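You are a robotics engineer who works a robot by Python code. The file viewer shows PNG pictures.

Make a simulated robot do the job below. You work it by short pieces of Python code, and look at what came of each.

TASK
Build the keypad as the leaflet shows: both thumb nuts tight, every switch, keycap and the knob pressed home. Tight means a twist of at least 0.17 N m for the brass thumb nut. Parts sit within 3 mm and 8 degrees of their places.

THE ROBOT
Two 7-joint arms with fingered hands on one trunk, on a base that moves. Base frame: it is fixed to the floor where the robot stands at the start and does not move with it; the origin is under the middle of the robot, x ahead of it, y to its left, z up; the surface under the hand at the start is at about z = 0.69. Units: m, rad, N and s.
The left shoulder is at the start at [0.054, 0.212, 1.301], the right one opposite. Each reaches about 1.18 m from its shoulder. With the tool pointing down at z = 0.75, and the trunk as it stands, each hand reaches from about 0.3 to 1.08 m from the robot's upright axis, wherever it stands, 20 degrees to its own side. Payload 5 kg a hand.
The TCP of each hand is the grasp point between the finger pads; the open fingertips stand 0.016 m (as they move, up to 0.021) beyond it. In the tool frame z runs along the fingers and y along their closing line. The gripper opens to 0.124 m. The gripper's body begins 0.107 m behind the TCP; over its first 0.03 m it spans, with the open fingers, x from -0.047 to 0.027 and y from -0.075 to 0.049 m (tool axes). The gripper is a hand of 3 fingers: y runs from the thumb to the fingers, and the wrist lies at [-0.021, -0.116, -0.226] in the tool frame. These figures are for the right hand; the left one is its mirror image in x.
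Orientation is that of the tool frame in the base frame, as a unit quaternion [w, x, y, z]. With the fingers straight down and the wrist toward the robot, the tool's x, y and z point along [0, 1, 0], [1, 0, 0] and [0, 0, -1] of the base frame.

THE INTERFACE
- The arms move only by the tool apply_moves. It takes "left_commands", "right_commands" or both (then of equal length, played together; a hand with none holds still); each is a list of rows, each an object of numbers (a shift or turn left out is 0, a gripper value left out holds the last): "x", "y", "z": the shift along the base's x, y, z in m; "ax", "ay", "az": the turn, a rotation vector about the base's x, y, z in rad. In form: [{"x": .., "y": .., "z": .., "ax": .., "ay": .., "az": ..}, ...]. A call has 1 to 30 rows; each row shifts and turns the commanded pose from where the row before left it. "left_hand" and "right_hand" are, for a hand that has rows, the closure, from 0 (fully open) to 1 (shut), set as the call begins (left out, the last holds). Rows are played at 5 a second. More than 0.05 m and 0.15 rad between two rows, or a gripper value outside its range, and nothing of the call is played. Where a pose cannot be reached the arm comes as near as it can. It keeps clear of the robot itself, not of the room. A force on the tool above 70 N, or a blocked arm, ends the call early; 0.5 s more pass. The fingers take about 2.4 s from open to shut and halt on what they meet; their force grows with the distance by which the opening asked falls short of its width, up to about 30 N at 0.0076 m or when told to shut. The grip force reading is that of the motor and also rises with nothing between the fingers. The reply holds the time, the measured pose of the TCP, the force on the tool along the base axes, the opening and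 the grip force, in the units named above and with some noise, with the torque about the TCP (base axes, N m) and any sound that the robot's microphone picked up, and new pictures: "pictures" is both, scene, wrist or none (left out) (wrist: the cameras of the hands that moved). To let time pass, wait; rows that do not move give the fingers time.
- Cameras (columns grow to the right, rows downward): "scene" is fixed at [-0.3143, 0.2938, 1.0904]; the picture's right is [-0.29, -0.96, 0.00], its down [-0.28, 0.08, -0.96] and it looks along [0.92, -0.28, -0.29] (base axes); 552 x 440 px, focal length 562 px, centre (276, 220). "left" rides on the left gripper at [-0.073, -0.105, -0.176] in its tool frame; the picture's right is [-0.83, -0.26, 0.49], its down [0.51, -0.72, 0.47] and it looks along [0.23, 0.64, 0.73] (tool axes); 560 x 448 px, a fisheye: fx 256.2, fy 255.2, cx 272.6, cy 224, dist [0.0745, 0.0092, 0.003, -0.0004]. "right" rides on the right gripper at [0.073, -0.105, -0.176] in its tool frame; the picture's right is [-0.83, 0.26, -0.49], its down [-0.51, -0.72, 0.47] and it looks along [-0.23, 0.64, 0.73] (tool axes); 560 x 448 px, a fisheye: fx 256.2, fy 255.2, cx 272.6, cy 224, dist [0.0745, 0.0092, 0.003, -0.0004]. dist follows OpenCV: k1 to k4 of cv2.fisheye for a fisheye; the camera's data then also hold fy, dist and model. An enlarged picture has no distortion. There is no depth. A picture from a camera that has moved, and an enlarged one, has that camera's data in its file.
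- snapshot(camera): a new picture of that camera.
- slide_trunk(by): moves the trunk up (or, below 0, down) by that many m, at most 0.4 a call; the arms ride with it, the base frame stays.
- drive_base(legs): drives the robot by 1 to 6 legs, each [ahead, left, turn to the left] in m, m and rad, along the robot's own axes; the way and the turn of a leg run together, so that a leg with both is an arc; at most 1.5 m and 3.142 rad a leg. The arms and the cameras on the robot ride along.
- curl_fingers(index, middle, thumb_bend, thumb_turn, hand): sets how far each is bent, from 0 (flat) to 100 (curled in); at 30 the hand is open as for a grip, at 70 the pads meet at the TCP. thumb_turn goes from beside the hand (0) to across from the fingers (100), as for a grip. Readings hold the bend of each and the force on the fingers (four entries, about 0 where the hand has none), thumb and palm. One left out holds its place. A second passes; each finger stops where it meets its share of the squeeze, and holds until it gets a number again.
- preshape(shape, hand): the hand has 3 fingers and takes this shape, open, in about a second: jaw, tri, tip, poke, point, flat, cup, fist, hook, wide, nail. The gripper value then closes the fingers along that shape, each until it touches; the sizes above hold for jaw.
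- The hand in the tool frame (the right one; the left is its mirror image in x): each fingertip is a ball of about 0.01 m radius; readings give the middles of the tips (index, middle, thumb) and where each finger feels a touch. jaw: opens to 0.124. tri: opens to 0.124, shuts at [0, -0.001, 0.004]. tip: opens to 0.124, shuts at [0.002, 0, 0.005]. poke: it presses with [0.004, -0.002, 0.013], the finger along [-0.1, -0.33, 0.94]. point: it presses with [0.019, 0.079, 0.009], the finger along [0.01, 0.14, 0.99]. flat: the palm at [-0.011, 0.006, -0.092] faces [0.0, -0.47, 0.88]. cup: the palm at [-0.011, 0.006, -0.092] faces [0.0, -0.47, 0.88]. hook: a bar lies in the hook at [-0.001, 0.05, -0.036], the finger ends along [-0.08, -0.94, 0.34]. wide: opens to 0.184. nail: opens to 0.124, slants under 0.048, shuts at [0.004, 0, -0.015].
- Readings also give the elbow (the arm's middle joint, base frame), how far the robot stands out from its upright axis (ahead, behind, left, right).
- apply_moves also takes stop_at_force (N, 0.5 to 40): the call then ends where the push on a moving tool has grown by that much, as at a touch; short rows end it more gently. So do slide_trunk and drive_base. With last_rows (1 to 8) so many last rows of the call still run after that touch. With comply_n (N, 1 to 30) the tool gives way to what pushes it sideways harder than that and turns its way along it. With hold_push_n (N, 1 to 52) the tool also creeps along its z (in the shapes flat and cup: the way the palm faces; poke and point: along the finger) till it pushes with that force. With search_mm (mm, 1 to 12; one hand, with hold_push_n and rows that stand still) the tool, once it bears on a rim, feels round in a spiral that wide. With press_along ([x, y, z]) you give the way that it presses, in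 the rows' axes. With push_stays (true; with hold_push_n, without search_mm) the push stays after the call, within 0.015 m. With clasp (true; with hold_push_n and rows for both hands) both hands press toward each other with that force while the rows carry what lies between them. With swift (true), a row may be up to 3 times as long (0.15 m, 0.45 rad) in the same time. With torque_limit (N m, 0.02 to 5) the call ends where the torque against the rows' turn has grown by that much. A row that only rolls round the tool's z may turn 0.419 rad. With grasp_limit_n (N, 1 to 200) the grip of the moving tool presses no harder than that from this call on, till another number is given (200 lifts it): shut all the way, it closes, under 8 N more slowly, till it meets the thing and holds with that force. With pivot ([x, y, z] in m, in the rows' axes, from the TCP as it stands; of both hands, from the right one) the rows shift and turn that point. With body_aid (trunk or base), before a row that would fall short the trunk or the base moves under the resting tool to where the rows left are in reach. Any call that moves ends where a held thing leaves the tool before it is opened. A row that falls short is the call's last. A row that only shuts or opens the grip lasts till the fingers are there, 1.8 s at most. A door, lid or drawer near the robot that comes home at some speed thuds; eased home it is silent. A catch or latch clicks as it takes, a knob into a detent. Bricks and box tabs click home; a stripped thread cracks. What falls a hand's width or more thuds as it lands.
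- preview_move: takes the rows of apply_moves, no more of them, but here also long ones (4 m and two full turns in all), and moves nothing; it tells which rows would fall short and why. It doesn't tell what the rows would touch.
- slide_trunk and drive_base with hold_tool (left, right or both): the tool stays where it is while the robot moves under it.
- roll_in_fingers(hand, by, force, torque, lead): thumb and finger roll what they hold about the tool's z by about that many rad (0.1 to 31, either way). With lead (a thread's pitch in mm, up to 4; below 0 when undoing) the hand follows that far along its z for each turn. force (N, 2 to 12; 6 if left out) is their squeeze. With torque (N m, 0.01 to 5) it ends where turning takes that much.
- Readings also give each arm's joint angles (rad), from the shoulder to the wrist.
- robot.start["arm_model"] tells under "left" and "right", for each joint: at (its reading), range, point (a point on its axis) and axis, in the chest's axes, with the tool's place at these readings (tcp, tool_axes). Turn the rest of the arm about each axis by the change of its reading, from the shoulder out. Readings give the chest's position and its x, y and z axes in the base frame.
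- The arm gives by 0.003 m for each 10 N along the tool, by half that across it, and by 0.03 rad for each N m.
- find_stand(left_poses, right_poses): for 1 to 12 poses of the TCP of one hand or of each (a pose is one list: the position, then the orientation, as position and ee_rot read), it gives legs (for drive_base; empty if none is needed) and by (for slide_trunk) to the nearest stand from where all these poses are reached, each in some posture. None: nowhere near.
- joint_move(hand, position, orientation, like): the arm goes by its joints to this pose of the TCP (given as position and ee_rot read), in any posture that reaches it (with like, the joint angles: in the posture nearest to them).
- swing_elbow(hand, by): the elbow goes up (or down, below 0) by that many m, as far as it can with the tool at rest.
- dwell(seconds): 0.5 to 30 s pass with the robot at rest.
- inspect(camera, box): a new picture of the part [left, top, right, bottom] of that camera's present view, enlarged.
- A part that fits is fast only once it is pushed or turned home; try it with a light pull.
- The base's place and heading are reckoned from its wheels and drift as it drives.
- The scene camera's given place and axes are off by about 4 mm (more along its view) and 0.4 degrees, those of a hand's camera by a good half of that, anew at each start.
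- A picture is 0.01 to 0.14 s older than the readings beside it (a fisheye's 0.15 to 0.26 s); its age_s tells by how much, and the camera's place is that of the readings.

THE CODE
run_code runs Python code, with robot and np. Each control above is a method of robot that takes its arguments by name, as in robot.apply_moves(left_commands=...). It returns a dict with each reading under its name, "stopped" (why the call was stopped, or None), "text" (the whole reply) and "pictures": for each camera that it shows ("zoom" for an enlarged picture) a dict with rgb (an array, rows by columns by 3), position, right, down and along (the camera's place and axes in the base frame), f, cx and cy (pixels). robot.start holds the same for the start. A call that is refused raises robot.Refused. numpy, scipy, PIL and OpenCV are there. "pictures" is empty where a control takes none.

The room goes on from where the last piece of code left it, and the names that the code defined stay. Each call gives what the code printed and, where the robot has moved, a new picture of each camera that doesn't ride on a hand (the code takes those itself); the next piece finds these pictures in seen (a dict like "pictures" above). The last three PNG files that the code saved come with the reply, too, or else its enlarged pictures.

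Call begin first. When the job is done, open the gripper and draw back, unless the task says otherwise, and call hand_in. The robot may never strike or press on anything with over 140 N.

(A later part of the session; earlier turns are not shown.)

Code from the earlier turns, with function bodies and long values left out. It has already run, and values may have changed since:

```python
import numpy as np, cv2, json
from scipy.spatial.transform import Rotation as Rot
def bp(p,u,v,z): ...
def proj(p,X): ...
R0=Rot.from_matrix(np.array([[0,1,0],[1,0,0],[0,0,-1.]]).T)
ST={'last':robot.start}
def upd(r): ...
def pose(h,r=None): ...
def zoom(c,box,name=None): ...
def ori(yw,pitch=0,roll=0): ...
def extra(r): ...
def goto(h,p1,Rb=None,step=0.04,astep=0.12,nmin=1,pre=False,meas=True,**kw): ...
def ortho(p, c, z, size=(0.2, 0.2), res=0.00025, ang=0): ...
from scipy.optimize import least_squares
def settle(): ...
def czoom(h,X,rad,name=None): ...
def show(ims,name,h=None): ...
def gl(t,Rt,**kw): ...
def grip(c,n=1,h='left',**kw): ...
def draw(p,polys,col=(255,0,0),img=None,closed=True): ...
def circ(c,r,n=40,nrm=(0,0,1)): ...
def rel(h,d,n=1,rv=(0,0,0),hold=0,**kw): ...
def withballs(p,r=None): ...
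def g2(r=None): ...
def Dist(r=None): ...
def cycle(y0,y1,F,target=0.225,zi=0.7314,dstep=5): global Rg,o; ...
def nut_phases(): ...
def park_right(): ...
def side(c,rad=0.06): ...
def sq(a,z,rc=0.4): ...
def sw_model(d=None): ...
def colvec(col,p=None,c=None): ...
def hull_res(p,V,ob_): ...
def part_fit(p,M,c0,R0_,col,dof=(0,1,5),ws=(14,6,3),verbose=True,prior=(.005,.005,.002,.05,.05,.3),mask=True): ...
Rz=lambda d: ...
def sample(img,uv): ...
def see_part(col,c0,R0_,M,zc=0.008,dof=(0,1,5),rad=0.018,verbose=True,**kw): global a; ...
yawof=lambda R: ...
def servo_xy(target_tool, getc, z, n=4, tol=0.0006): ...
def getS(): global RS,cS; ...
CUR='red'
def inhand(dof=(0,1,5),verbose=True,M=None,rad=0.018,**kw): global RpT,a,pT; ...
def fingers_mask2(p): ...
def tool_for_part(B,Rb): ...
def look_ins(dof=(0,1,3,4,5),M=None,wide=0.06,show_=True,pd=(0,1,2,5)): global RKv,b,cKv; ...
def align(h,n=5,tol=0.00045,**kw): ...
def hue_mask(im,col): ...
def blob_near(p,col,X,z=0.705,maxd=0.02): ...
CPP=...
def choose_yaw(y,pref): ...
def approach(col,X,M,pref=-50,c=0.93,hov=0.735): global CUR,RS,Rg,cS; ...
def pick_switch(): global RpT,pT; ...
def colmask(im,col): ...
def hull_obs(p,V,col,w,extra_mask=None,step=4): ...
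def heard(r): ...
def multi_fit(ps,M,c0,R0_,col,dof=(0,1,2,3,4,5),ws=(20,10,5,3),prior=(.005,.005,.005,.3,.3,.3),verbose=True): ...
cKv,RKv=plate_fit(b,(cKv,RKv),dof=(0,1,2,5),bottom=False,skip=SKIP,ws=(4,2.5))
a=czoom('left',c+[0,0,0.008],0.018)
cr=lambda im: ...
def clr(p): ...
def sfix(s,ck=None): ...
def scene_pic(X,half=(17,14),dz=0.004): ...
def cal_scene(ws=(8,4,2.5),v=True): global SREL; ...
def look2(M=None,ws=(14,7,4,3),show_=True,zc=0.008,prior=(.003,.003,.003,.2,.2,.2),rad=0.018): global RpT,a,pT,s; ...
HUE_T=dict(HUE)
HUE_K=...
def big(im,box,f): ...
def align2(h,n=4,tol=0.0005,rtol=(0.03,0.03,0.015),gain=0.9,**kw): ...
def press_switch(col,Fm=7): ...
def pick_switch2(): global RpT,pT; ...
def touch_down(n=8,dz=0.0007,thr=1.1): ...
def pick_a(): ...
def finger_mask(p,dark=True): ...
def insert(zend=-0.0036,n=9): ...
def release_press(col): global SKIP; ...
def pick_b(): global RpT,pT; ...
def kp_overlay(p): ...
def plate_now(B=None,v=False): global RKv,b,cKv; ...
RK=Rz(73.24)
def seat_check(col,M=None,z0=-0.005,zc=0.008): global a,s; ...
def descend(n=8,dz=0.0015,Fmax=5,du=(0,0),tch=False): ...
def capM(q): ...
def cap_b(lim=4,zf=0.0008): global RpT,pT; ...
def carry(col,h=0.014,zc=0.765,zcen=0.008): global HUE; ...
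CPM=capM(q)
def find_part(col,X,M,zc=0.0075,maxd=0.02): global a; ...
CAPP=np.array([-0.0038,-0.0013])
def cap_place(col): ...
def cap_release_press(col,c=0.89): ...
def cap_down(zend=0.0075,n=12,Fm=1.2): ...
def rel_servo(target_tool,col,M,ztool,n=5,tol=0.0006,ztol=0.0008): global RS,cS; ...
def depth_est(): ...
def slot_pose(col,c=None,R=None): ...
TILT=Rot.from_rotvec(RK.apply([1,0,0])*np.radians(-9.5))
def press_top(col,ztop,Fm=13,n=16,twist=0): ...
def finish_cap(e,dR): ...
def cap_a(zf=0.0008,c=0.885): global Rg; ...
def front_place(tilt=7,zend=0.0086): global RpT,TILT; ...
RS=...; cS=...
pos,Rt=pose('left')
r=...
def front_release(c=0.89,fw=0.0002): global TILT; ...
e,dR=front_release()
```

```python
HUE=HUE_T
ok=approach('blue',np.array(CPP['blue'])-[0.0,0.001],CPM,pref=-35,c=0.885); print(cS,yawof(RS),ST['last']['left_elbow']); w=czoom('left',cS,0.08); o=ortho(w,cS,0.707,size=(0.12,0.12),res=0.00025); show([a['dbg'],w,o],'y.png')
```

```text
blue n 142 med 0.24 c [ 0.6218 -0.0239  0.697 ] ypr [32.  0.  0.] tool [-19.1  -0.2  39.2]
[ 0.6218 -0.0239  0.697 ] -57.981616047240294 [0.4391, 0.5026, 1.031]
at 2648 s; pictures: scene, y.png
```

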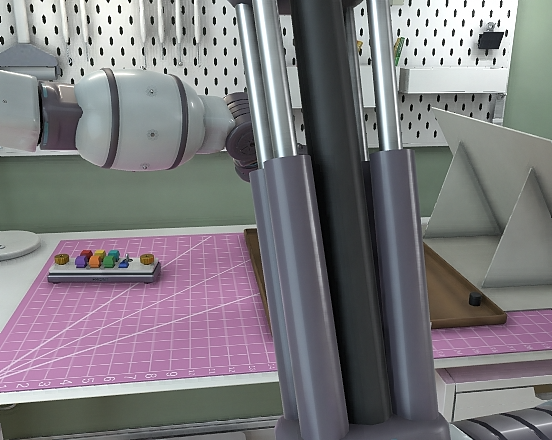

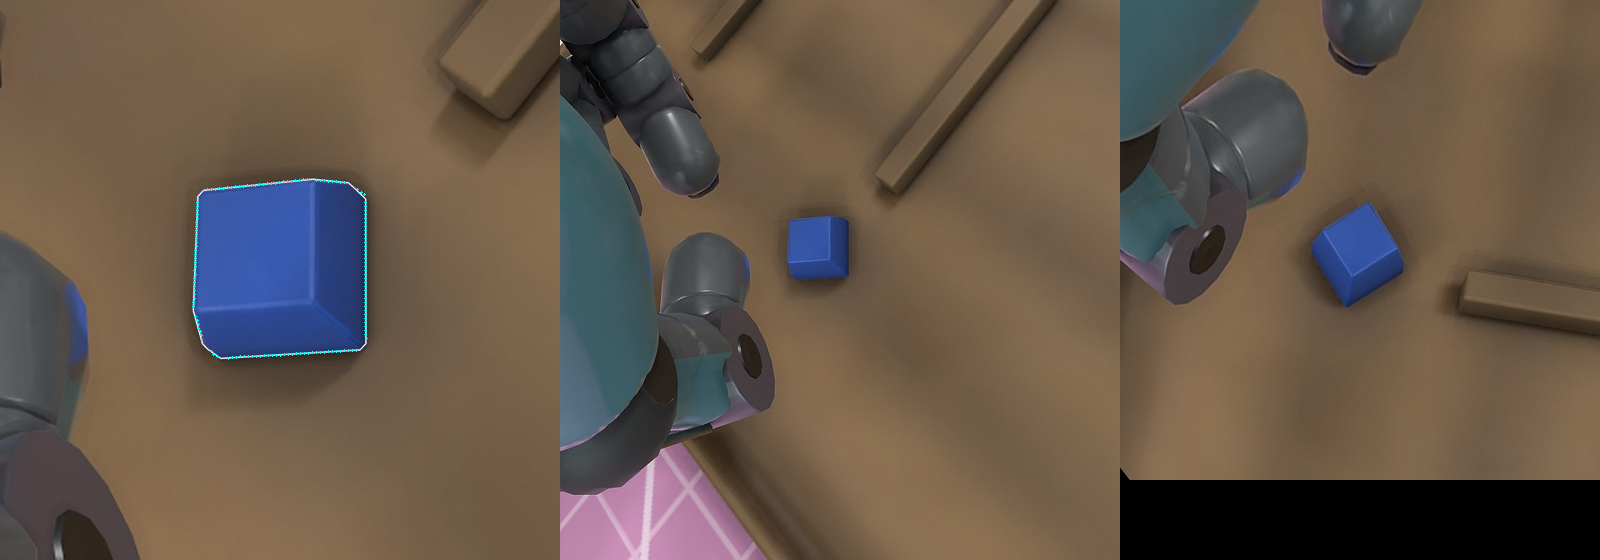

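```python
e=cap_a(zf=-0.0002); print(*g2())
if np.abs(e).max()<0.0015: cap_b(lim=3,zf=0.0002+e[2]); print('depth',depth_est())
```

```text
D 35.3 x [-5.2, -1.9] z [721.4, 724.5] ff 0.0 0.0 gf 0.0 F [1.3, -0.3, 0.5] None Tz 0.01
  e [ 1.6 -1.2  3. ] n 88 med 0.02 yaw -57.9 [0.3, -0.13, -0.15]
  e [-0.9 -1.  -0.7] n 97 med 0.20 yaw -57.8 [-0.07, -0.25, 0.31]
  e [-0.1  0.1  0.7] n 95 med 0.22 yaw -58.0 [-0.28, -0.37, 0.2]
  e [-0.1  0.1  8.5] n 95 med 0.22 yaw -58.0 [0.15, 0.04, 0.23]
  e [-0.2  0.2 -0.2] n 102 med 0.25 yaw -57.8 [0.09, -0.21, -0.02]
D 35.3 x [-5.2, -1.9] z [710.1, 713.2] ff 0.0 0.0 gf 0.0 F [-0.8, -0.7, -0.6] [0.09, -0.21, -0.02] Tz -0.02
D 31.5 x [-5.2, -3.3] z [710.0, 712.4] ff 3.2 3.5 gf 3.0 F [0.4, 0.4, 0.4] [-0.04, -0.01, 0.71] Tz -0.02 [[-0.0002, 0.0079, -0.0061], None, [0.0028, -0.0083, -0.0063]]
D 31.5 x [-5.2, -3.3] z [716.3, 718.7] ff 3.1 3.1 gf 3.1 F [-0.1, 0.3, 0.2] None Tz -0.04 [[-0.0009, 0.0073, -0.0061], None, [0.0022, -0.0077, -0.0059]]
blue n 93 med 0.40 c [ 0.6215 -0.0234  0.7025] ypr [-57.1   0.1  -0.3] tool [-4.3 -1.2  0. ]
blue n 92 med 0.31 c [ 0.6215 -0.0233  0.7025] ypr [-56.5   1.8   0.6] tool [-4.3 -1.3  0. ]
blue n 93 med 0.30 c [ 0.6208 -0.0227  0.7082] ypr [-57.    0.5   0.1] tool [-4.3 -1.2  0. ]
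moved in hand [-0.06  0.12  0.  ] D 31.5
depth 0.0010499002891215408
at 2658 s; pictures: scene, z.png
```

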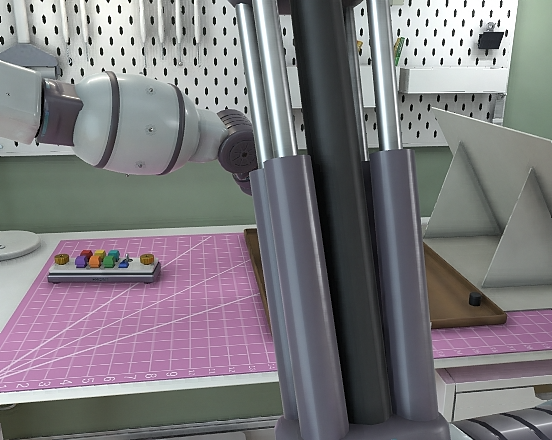

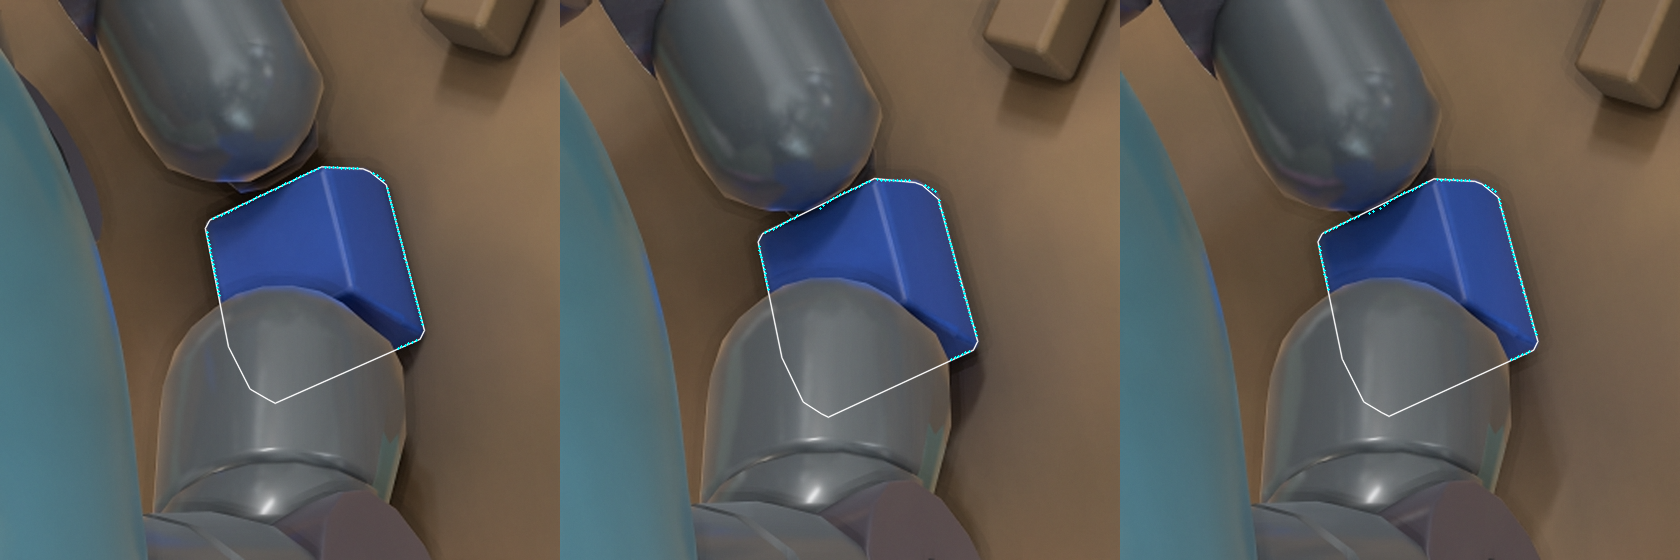

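```python
print(front_place(0,zend=0.0078))
```

```text
hand ypr [-13.3   0.    0. ]
D 31.5 x [-5.2, -3.3] z [770.2, 772.6] ff 3.0 3.1 gf 3.2 F [0.0, 0.3, -0.3] None Tz 0.0 [0.3397, 0.7191, 1.072]
blue n 83 med 0.18 c [0.6244 0.2738 0.7567] ypr [-17.7  -1.2  -3.4] tool [-4.6 -1.3  0. ]
blue uvz [ 1.28 -2.32 21.34] rot [ 3.6 -1.3  0.5] n 72 49 med 0.46 0.33 pT [-4.2 -0.8  0.6] kp [0.6483 0.3032 0.717 ] 73.21 F [0.02, -0.17, -0.11] D 31.5
blue uvz [ 1.33 -2.31 21.36] rot [ 3.6 -1.1  0.4] n 72 47 med 0.40 0.28 pT [-4.2 -0.8  0.6] kp [0.6483 0.3033 0.7171] 73.21 F [-0.4, 0.4, -0.23] D 31.5
blue uvz [ 1.37 -2.3  21.37] rot [ 3.6 -1.3  0.6] n 72 47 med 0.41 0.22 pT [-4.2 -0.8  0.6] kp [0.6483 0.3033 0.717 ] 73.20 F [0.29, -0.23, 0.16] D 31.5
blue uvz [ 0.89  0.87 20.48] rot [0.6 1.4 1.7] n 65 38 med 0.22 0.20 pT [-4.2 -0.9  0.8] kp [0.6476 0.3035 0.7171] 73.21 F [0.18, -0.03, -0.21] D 31.5
blue uvz [-0.46  0.52 21.96] rot [ 0.6 -1.5 -0.6] n 69 57 med 0.41 0.22 pT [-4.3 -0.9  0.4] kp [0.6478 0.3037 0.717 ] 73.18 F [-0.34, 0.34, -0.15] D 31.5
blue uvz [-0.35  0.14 13.06] rot [ 0.6 -1.6 -0.7] n 59 37 med 0.25 0.50 pT [-4.3 -0.8  0.6] kp [0.6482 0.3036 0.717 ] 73.18 F [0.12, 0.19, 0.03] D 31.5
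    [0.8, -0.4, 0.5] 
blue uvz [-0.4   0.07 11.02] rot [ 0.6 -1.8 -0.8] n 56 35 med 0.24 0.50 pT [-4.3 -0.8  0.5] kp [0.6471 0.3043 0.7186] 73.18 F [-0.05, 0.15, 0.54] D 31.5
    [-0.3, 0.2, 0.7] 
blue uvz [-0.41  0.06  9.96] rot [ 0.6 -1.8 -1.1] n 56 34 med 0.24 0.50 pT [-4.3 -0.8  0.5] kp [0.6475 0.3037 0.7176] 73.18 F [-0.05, 0.07, -0.22] D 31.5
    [-0.2, 0.3, 0.6] 
blue uvz [-0.59  0.29  8.86] rot [ 0.7 -1.7  1.5] n 72 33 med 0.79 0.32 pT [-4.5 -1.   0.6] kp [0.6473 0.3039 0.7178] 73.17 F [0.13, 0.05, 0.09] D 31.5
    [0.2, 1.9, 0.2] 
blue uvz [-0.15  0.23  7.65] rot [ 4.5 -1.8 -1.1] n 84 32 med 0.22 0.65 pT [-3.7 -0.9  0.8] kp [0.6486 0.3039 0.7172] 73.25 F [-0.18, 1.93, 0.79] D 31.5
[[0.0001, 0.0077, -0.0058], None, [0.0031, -0.0079, -0.0045]] [3.0, 0.0, 0.0, 0.0, 3.1, 0.1]
low
at 2674 s; pictures: scene, z.png
```

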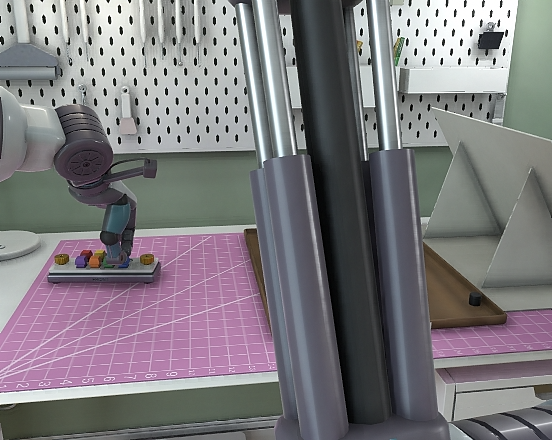

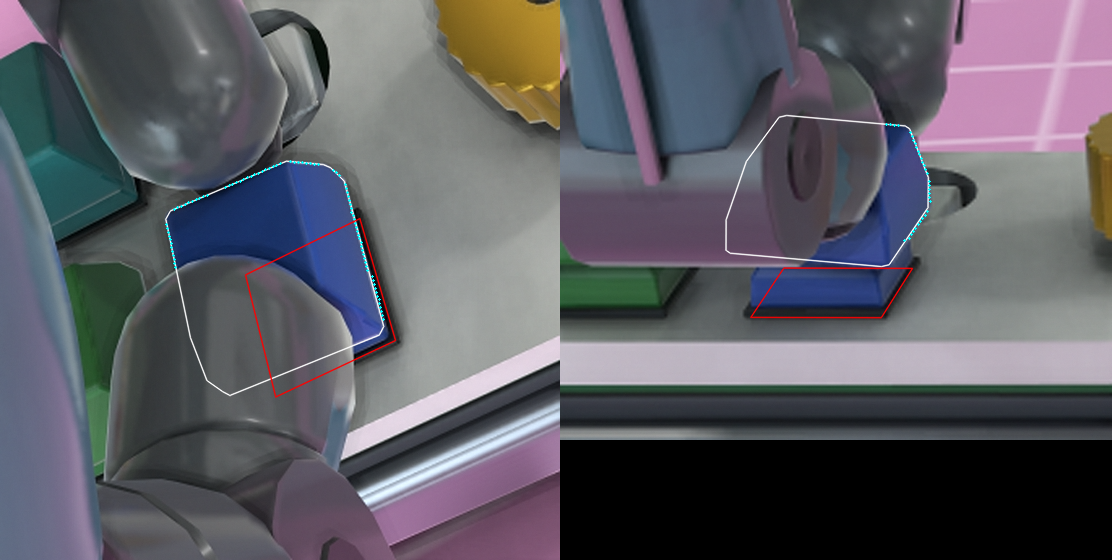

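```python
e,dR=front_release(c=0.885,fw=0); print(finish_cap(e,dR))
```

```text
D 36.2 x [-5.5, -1.4] z [738.6, 741.2] ff 0.1 0.0 gf 0.0 F [0.0, -0.2, -0.4] [-0.02, 0.19, -0.15] Tz 0.01 None
D 36.2 x [-5.5, -1.4] z [742.5, 745.1] ff 0.1 0.0 gf 0.2 F [-0.7, -0.7, -0.4] None Tz -0.02 None
blue z only 6.55 free: [-0.25 -0.03  7.03] [-0.3 -1.2 -1. ] n 120 93 med 0.25 0.49
off [-0.1 -0.5]
z 0.7324 D 17.0 F [0.24, 0.05, -0.17] ff 0.0 0.1  
z 0.7307 D 17.0 F [0.03, 0.27, -0.26] ff 0.0 0.1  
z 0.7300 D 17.0 F [0.34, -0.1, 1.03] ff 0.0 0.0  
z 0.7298 D 16.5 F [-0.42, 0.19, 2.09] ff 0.1 0.0  
z 0.7286 D 16.5 F [0.37, -0.51, 4.88] ff 0.0 0.0  
z 0.7283 D 16.5 F [-0.37, -0.25, 7.39] ff 0.1 0.1  
z 0.7283 D 16.5 F [-0.24, -0.45, 7.84] ff 0.1 0.1  
  ! heard: snap
z 0.7284 D 16.5 F [-0.98, 2.08, 11.41] ff 0.0 0.0 heard: snap 
z 0.7283 D 16.5 F [-1.71, 1.02, 12.52] ff 0.0 9.1  
blue z only 7.26 free: [ 0.05 -0.04  7.22] [-0.4 -1.4 -1.4] n 120 94 med 0.26 0.93
True
at 2691 s; pictures: scene, z.png
```

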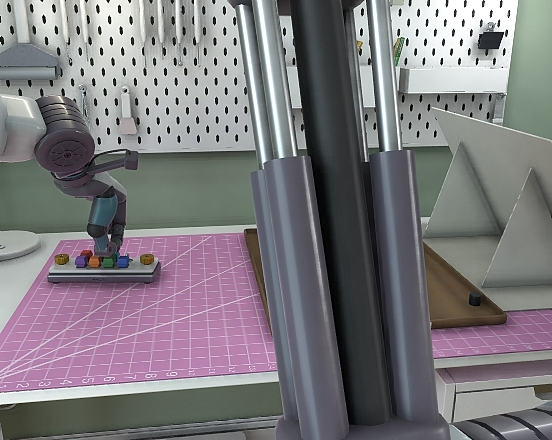

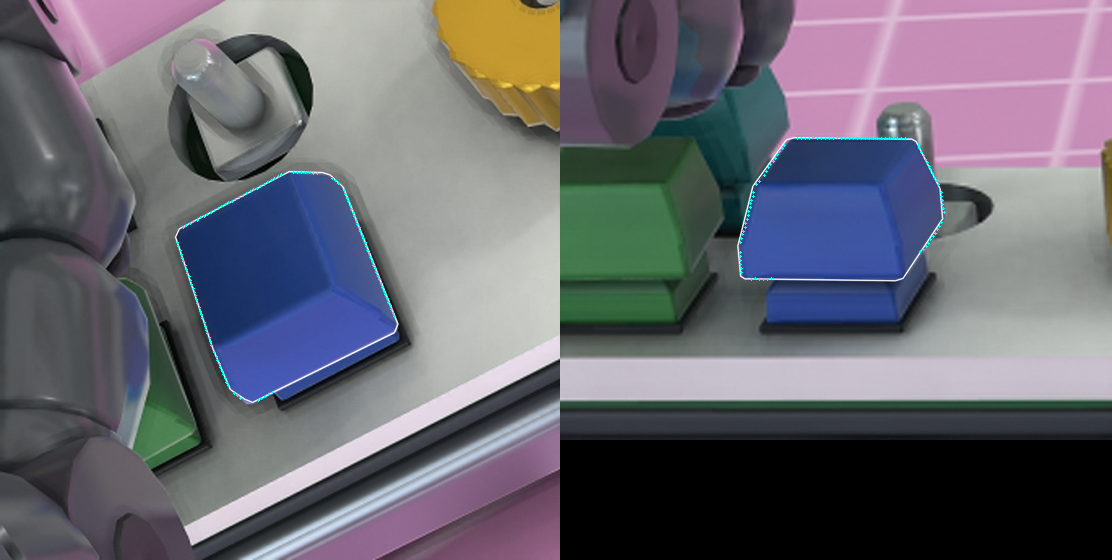

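```python
HUE=HUE_T; CUR='knob'
pos,Rt=pose('left'); rel('left',[0,0,0.765-pos[2]],3)
X=np.array([0.353,-0.241,0.705]); R1=ori(-50); t=X+R1.apply([0.022,0,0]); t[2]=0.765
r=gl(t,R1); print(r['left_elbow']); grip(0.86,1,grasp_limit_n=200); t[2]=0.74; goto('left',t,R1,step=0.01); settle()
V1=czoom('left',X,0.022); w=czoom('left',X,0.07); o=ortho(w,X,0.707,size=(0.12,0.12),res=0.00025); show([V1,w,o],'z.png'); print(*g2())
```

```text
[0.3682, 0.3125, 0.9506]
D 40.8 x [-4.9, -3.0] z [753.6, 754.9] ff 0.0 0.0 gf 0.0 F [0.9, 0.3, 0.4] [0.18, 0.03, -0.04] Tz 0.0
at 2699 s; pictures: scene, z.png
```

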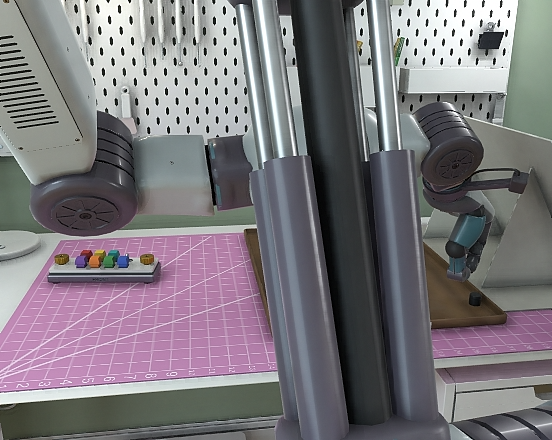

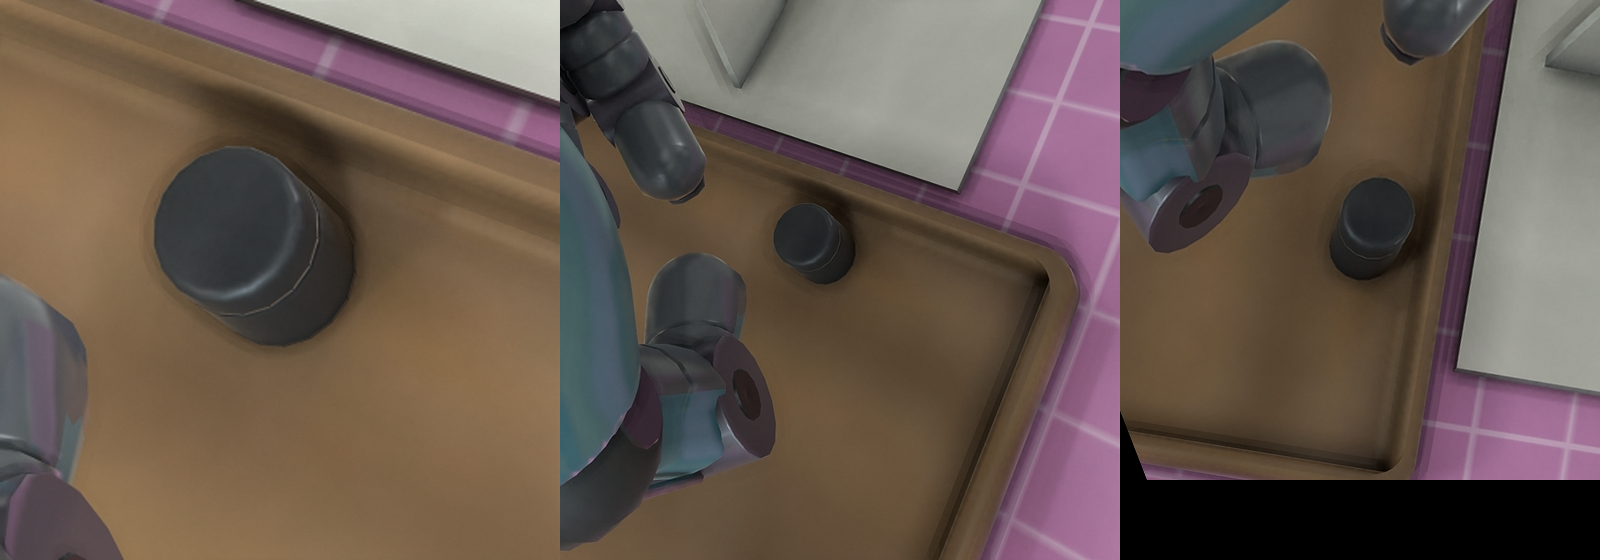

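```python
def knobM(r,h,ch=0.8,n=20):
    an=np.arange(n)*2*np.pi/n; k=2/(1+np.cos(np.pi/n)); C=np.c_[np.cos(an),np.sin(an)]*k
    return np.vstack([np.c_[C*r,np.zeros(n)],np.c_[C*r,np.full(n,h-ch)],np.c_[C*(r-ch),np.full(n,h)]])/1000
def colmask(im,col):
    if col=='knob':
        g=cv2.GaussianBlur(im,(0,0),0.8).astype(float); return (g.max(2)<KMAX)&(g[...,0]-g[...,2]<10)
    hsv=cv2.cvtColor(cv2.GaussianBlur(im,(0,0),0.8),cv2.COLOR_RGB2HSV).astype(float); H=hsv[...,0]*2; S=hsv[...,1]/255; V=hsv[...,2]
    h0,dh,s0=HUE[col]
    return (np.abs((H-h0+180)%360-180)<dh)&(S>s0)&(V>(90 if col=='orange' else 35))
KMAX=105; withballs(V1)
c0=bp(V1,255,245,0.705); c0[2]=0.697; q=np.array([8.8,15.0]); x=np.zeros(2)
for w_ in(25,12,6,3):
    o=hull_obs(V1,c0+[*x,0]+knobM(*q),'knob',w_,finger_mask(V1))
    g=lambda z:hull_res(V1,c0+[z[2],z[3],0]+knobM(z[0],z[1]),o)
    z=least_squares(g,np.r_[q,x],x_scale=[1,1,.001,.001],loss='cauchy',f_scale=max(.5,w_/5)).x; q=z[:2]; x=z[2:]
cS=c0+[*x,0]; RS=Rz(0); print(q,cS,len(o[0]),np.median(np.abs(g(z)))); KNM=knobM(*q)
part_fit(V1,KNM,cS,RS,'knob',dof=(0,1),ws=(4,3))
u=proj(sfix(dict(seen['scene'])),cS)[0]; s=zoom('scene',[u[0]-22,u[1]-25,u[0]+22,u[1]+15]); show([V1['dbg'],s],'z.png')
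Rg=ori(-30); t=cS-Rg.apply([*CAPP,0]); t[2]=0.702; goto('left',t,Rg,step=0.01,astep=0.08,pre=True); print(pose('right',robot.start) if False else ST['last'].get('right_position'))
```

```text
[ 8.6943 17.2054] [ 0.3562 -0.244   0.697 ] 99 0.4430685546979855
knob n 97 med 0.49 c [ 0.3562 -0.244   0.697 ] ypr [0. 0. 0.] tool [-20.2   4.6  41.4]
every row is in reach
left fingertips at the last pose, as now bent (base frame): [[0.375, -0.256, 0.718], [0.364, -0.229, 0.76], [0.342, -0.235, 0.719]]
[0.1613, -0.2987, 0.7454]
at 2699 s; pictures: scene, z.png
```

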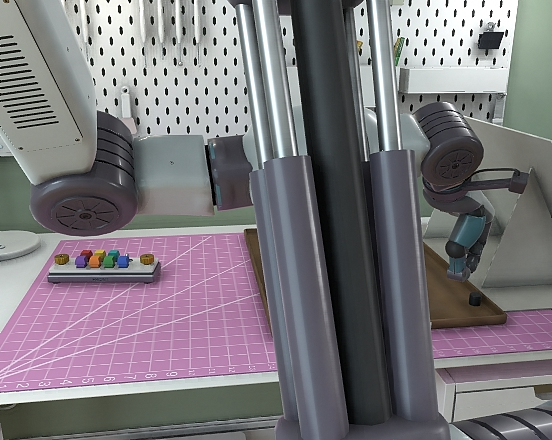

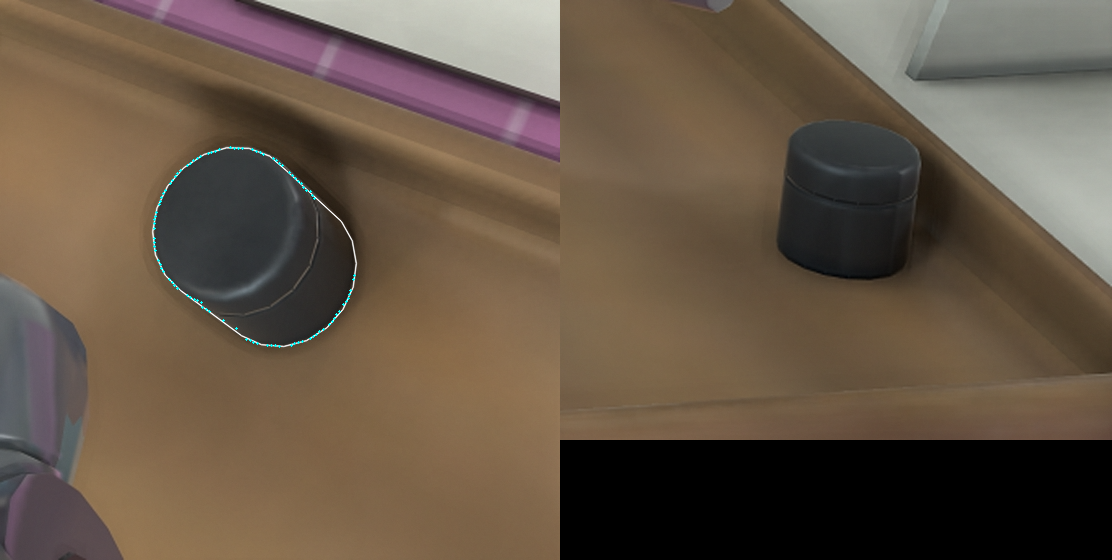

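```python
s=sfix(s); cs=bp(s,288,198,0.705); cs[2]=0.697; q=np.array([8.7,16.2,1.0]); x=np.zeros(4)
for w_ in(20,10,5,3):
    o=hull_obs(V1,cS+[*x[:2],0]+knobM(*q),'knob',w_,finger_mask(V1)); o2=hull_obs(s,cs+[*x[2:],0]+knobM(*q),'knob',w_)
    g=lambda z:np.r_[hull_res(V1,cS+[z[3],z[4],0]+knobM(*z[:3]),o),hull_res(s,cs+[z[5],z[6],0]+knobM(*z[:3]),o2),(z[2]-1)/0.5]
    z=least_squares(g,np.r_[q,x],x_scale=[1,1,1,.001,.001,.001,.001],loss='cauchy',f_scale=max(.5,w_/5)).x; q=z[:3]; x=z[3:]
cS=cS+[*x[:2],0]; cs=cs+[*x[2:],0]; print(q,cS,cs,len(o[0]),len(o2[0]),np.median(np.abs(g(z)))); KNM=knobM(*q); KH=q[1]/1e3
part_fit(V1,KNM,cS,RS,'knob',dof=(0,1),ws=(4,3)); part_fit(s,KNM,cs,RS,'knob',dof=(0,1),ws=(4,3),mask=False); show([V1['dbg'],s['dbg']],'y.png')
t=cS-Rg.apply([*CAPP,0]); r=goto('left',np.r_[t[:2],0.727],Rg,step=0.008,astep=0.06,stop_at_force=4); print(r['stopped'],*g2())
r=goto('left',np.r_[t[:2],0.714],Rg,step=0.004,stop_at_force=3); print(r['stopped'],*g2())
settle(); cS,RS=see_part('knob',cS,RS,KNM,dof=(0,1),rad=0.022); show([a['dbg'],czoom('left',cS,0.06)],'z.png')
```

```text
[ 8.7437 16.9823  0.8041] [ 0.3563 -0.244   0.697 ] [ 0.3615 -0.2484  0.697 ] 97 84 0.726377600264581
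knob n 97 med 0.44 c [ 0.3563 -0.244   0.697 ] ypr [0. 0. 0.] tool [-20.2   4.7  41.4]
Traceback (most recent call last):
  File "code346", line 7, in <module>
    part_fit(V1,KNM,cS,RS,'knob',dof=(0,1),ws=(4,3)); part_fit(s,KNM,cs,RS,'knob',dof=(0,1),ws=(4,3),mask=False); show([V1['dbg'],s['dbg']],'y.png')
                                                      ~~~~~~~~^^^^^^^^^^^^^^^^^^^^^^^^^^^^^^^^^^^^^^^^^^^^^^^^^^
  File "code231", line 52, in part_fit
    if verbose: print(col,'n',p['n'],'med %.2f'%p['med'],'c',c.round(4),'ypr',Rb.as_euler('ZYX',degrees=True).round(1),'tool',(p['Rt'].inv().apply(c-p['tcp'])*1000).round(1))
                                                                                                                               ~^^^^^^
KeyError: 'Rt'
at 2699 s; pictures: none, as the robot has not moved
```

```python
part_fit(s,KNM,cs,RS,'knob',dof=(0,1),ws=(4,3),mask=False,verbose=False); show([V1['dbg'],s['dbg']],'y.png')
t=cS-Rg.apply([*CAPP,0]); r=goto('left',np.r_[t[:2],0.727],Rg,step=0.008,astep=0.06,stop_at_force=4); print(r['stopped'],*g2())
r=goto('left',np.r_[t[:2],0.714],Rg,step=0.004,stop_at_force=3); print(r['stopped'],*g2())
settle(); cS,RS=see_part('knob',cS,RS,KNM,dof=(0,1),rad=0.022); show([a['dbg'],czoom('left',cS,0.06)],'z.png')
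```

```text
None D 40.8 x [-4.9, -3.0] z [744.0, 745.5] ff 0.0 0.0 gf 0.1 F [-0.1, -0.5, -0.8] None Tz -0.02
None D 40.8 x [-4.9, -3.0] z [726.0, 727.3] ff 0.0 0.0 gf 0.0 F [0.0, -0.1, 0.0] None Tz 0.0
knob n 63 med 0.55 c [ 0.3572 -0.2445  0.697 ] ypr [0. 0. 0.] tool [-4.  -0.9 13.8]
at 2702 s; pictures: scene, y.png, z.png
```

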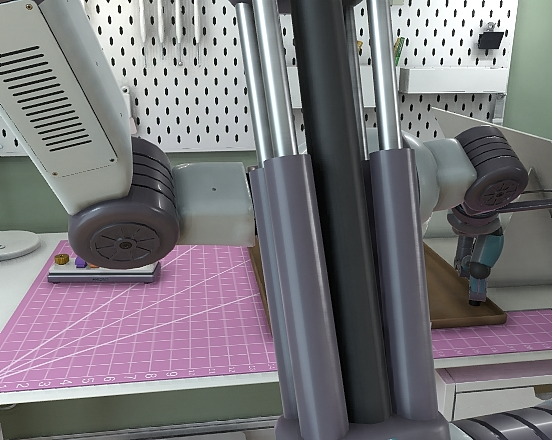

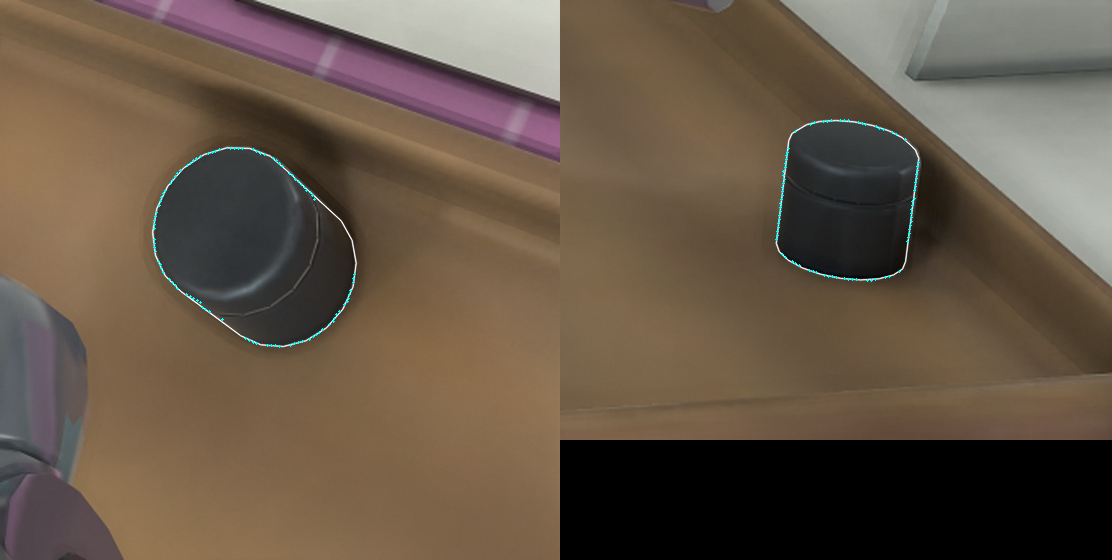

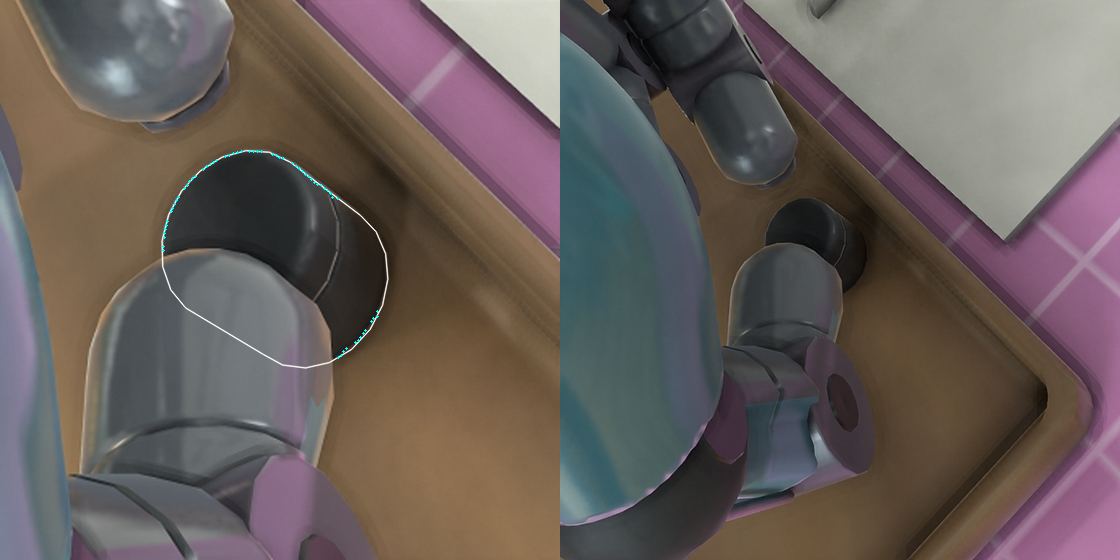

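```python
def knob_servo(zt,n=4,tol=0.0008):
    global cS
    for i in range(n):
        r=settle(); cS,_=see_part('knob',cS,Rz(0),KNM,dof=(0,1),rad=0.022,verbose=False,ws=(10,5,3)); q=a['Rt'].inv().apply(cS-a['tcp']); e=q-[CAPP[0],CAPP[1],zt]; d=a['Rt'].apply(e)
        print('  e',(e*1000).round(1),a['n'],'%.2f'%a['med'],r['left_mean force'])
        if np.abs(r['left_mean force']).max()>2: return e+9
        if np.abs(e).max()<tol or i==n-1: return e
        rel('left',d,3,stop_at_force=2.5) if abs(d[2])>0.003 else rel('left',d*0.75,1)
grip(0.875,1); e=knob_servo(0.0065); i1=a['dbg']; print(*g2())
if np.abs(e).max()<0.0016:
    r=grip(1.0,5,grasp_limit_n=4); print(*g2(),r.get('left_touch'))
    r=rel('left',[0,0,0.005],2,hold=1); print(*g2(),r.get('left_touch'))
    pT=np.array([CAPP[0],CAPP[1],0.0068+e[2]]); RpT=ori(0).inv(); inhand(M=KNM,dof=(0,1),ws=(18,10,5,3),rad=0.022); p1=pT.copy(); i2=a['dbg']
    r=rel('left',[0,0.002,0.008],2,hold=1); inhand(M=KNM,dof=(0,1),rad=0.022); print('moved',((pT-p1)*1000).round(2),*g2()); show([i1,i2,a['dbg']],'z.png')
```

```text
e [-0.2  0.3  7.4] 66 0.56 [-0.1, 0.23, 0.14]
  e [1.  0.2 1.4] 64 0.50 [-0.27, -0.22, -0.16]
  e [-0.5 -0.9 -0.1] 64 0.62 [0.35, -0.13, 0.05]
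  e [-0.4 -0.2 -0.4] 65 0.67 [0.01, 0.23, -0.18]
D 37.2 x [-5.1, -3.2] z [717.8, 718.9] ff 0.0 0.0 gf 0.1 F [-0.2, -0.6, 0.9] [0.01, 0.23, -0.18] Tz 0.02
D 31.2 x [-6.1, -3.3] z [717.9, 719.8] ff 4.2 3.7 gf 4.5 F [0.1, -0.5, 1.9] [0.0, 0.01, 1.17] Tz 0.0 [[-0.0035, 0.0078, -0.0068], None, [-0.0027, -0.0079, -0.0069]]
D 31.2 x [-6.1, -3.3] z [724.4, 726.3] ff 3.4 3.5 gf 4.1 F [0.1, -0.2, -0.4] None Tz 0.0 [[-0.0051, 0.0079, -0.0072], None, [-0.0035, -0.0088, -0.0064]]
knob n 47 med 0.53 c [ 0.3562 -0.2449  0.704 ] ypr [-30.3   0.2  -0.1] tool [-4.8 -2.   6.4]
knob n 74 med 0.75 c [ 0.3564 -0.2415  0.7116] ypr [-30.2   0.1  -0.1] tool [-4.6 -1.8  6.4]
moved [ 0.14  0.24 -0.  ] D 31.2 x [-6.1, -3.3] z [732.0, 733.8] ff 3.7 3.8 gf 3.9 F [0.3, 0.8, -0.4] None Tz 0.02
at 2710 s; pictures: scene, z.png
```

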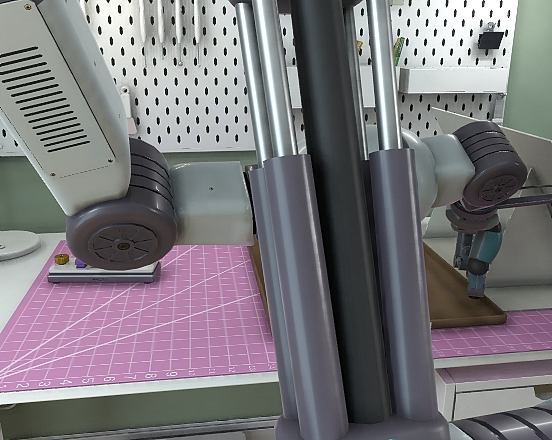

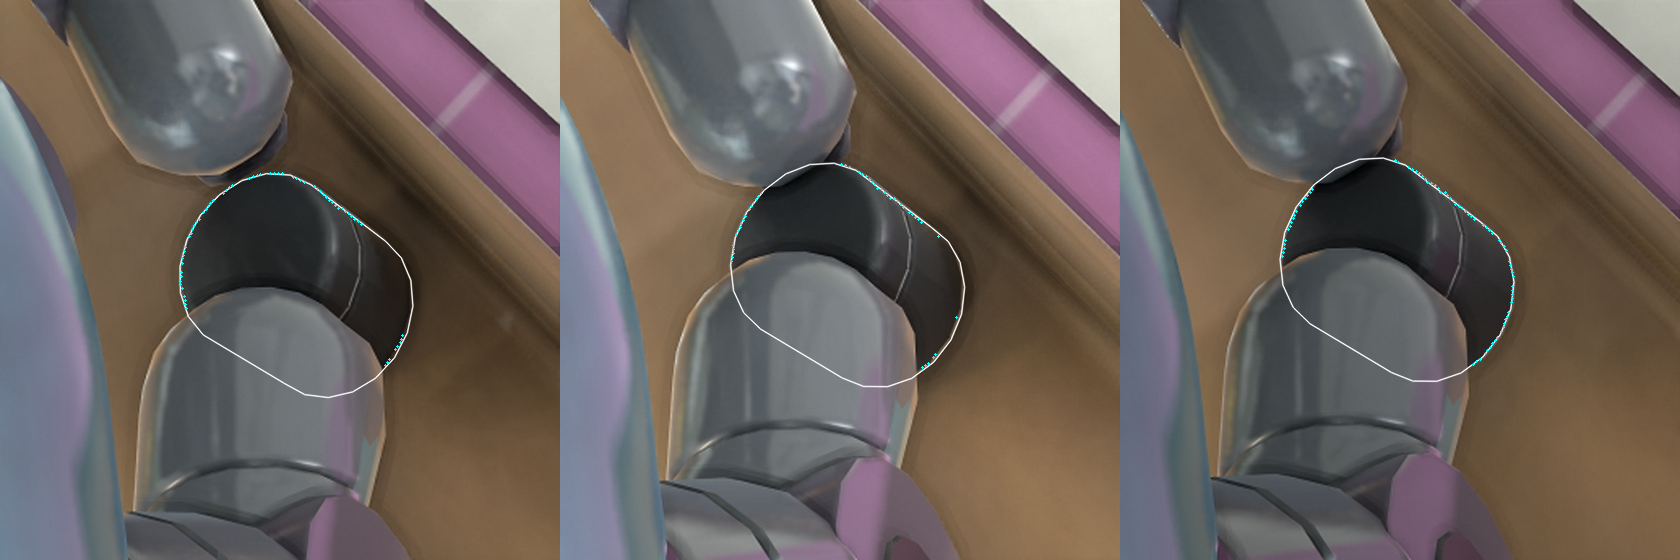

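```python
MM=KNM; RpT=ori(0).inv()*Rz(-5); TILT=Rot.identity()
rel('left',[0,0.012,0.015],3); rel('left',[0,0.05,0.015],4)
pos,Rt=pose('left'); rel('left',[0,0,0.762-pos[2]],2)
B,Rb=slot_pose('knob'); t,Rg_=tool_for_part(B+[0,0,0.024],Rb); print('hand ypr',(Rg_*R0.inv()).as_euler('ZYX',degrees=True).round(1))
r=gl(np.r_[t[:2],0.762],Rg_,step=0.02,astep=0.07); print(*g2(),r['left_elbow']); HUE=HUE_K
goto('left',t,Rg_,step=0.006,astep=0.05)
KK=dict(zc=0.006,rad=0.022,prior=(.003,.003,.003,.15,.15,.001))
look2(ws=(18,10,5,3),**KK); look2(ws=(8,5,3),**KK)
```

```text
hand ypr [-11.8   0.    0. ]
D 32.6 x [-5.9, -2.5] z [776.6, 778.1] ff 3.5 3.5 gf 3.8 F [-0.1, -0.4, 0.0] None Tz -0.02 [0.3225, 0.696, 1.031]
knob uvz [ 0.46 -1.53 21.33] rot [ 0.  -2.1 -0. ] n 58 73 med 0.42 0.38 pT [-4.3 -0.5  7.9] kp [0.6479 0.3032 0.7172] 73.27 F [-0.2, 0.27, -0.05] D 32.6
knob uvz [ 0.59 -1.51 21.37] rot [ 0.3 -2.7 -0. ] n 55 72 med 0.34 0.62 pT [-4.3 -0.5  7.8] kp [0.6479 0.3031 0.7171] 73.26 F [0.25, -0.09, 0.07] D 32.6
at 2720 s; pictures: scene, z.png
```

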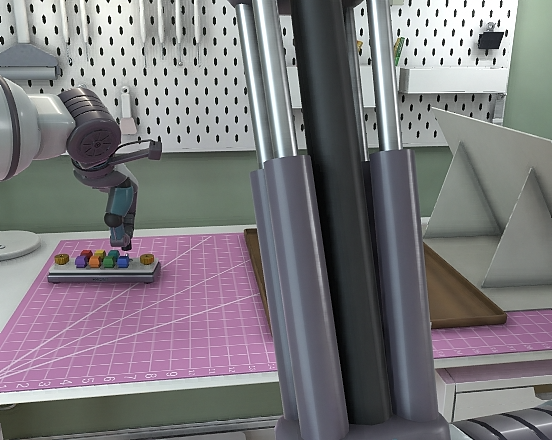

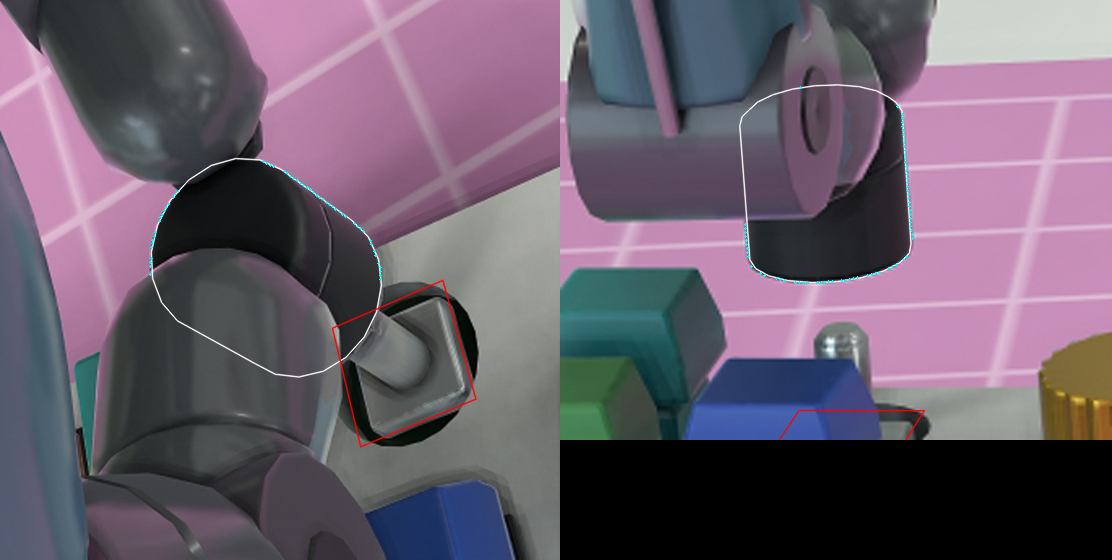

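```python
d,dR=look2(ws=(8,5,3),**KK); pos,Rt=pose('left')
rel('left',d+[0,0,0.0165],3,rv=dR.as_rotvec()*[0,0.8,0],pivot=list(Rt.apply(pT)))
KKT=dict(zc=0.006,rad=0.022,ws=(6,4,3),prior=(.0003,.0003,.0003,.01,.01,.001))
d=align2(0.015,n=4,tol=0.0005,rtol=(0.04,0.04,1),**KKT)
B,Rb=slot_pose('knob',cKv,RKv)
sh=[circ(B+[0,0,z_],0.003) for z_ in(0.0,0.011)]
show([big(draw(a,sh,img=a['dbg'].copy()),(250,200,500,450),2.4),big(draw(s,sh,img=s['dbg'].copy()),(150,150,420,400),2.4)],'y.png')
```

```text
knob uvz [ 0.62 -1.52 21.35] rot [ 0.3 -2.6 -0. ] n 56 72 med 0.28 0.72 pT [-4.2 -0.5  7.8] kp [0.6479 0.3031 0.7172] 73.26 F [0.04, 0.28, 0.4] D 32.6
knob uvz [ 0.07 -0.14 16.54] rot [ 0.3 -0.5 -0.1] n 51 66 med 0.57 1.06 pT [-4.3 -0.7  7.6] kp [0.6478 0.3034 0.718 ] 73.24 F [-0.12, 0.34, -0.02] D 32.6
knob uvz [ 0.02 -0.26 15.55] rot [ 0.3 -0.6 -0.1] n 49 64 med 0.52 1.24 pT [-4.3 -0.7  7.7] kp [0.6487 0.3032 0.717 ] 73.31 F [-0.03, -0.19, 0.14] D 32.6
at 2723 s; pictures: scene, z.png, y.png
```

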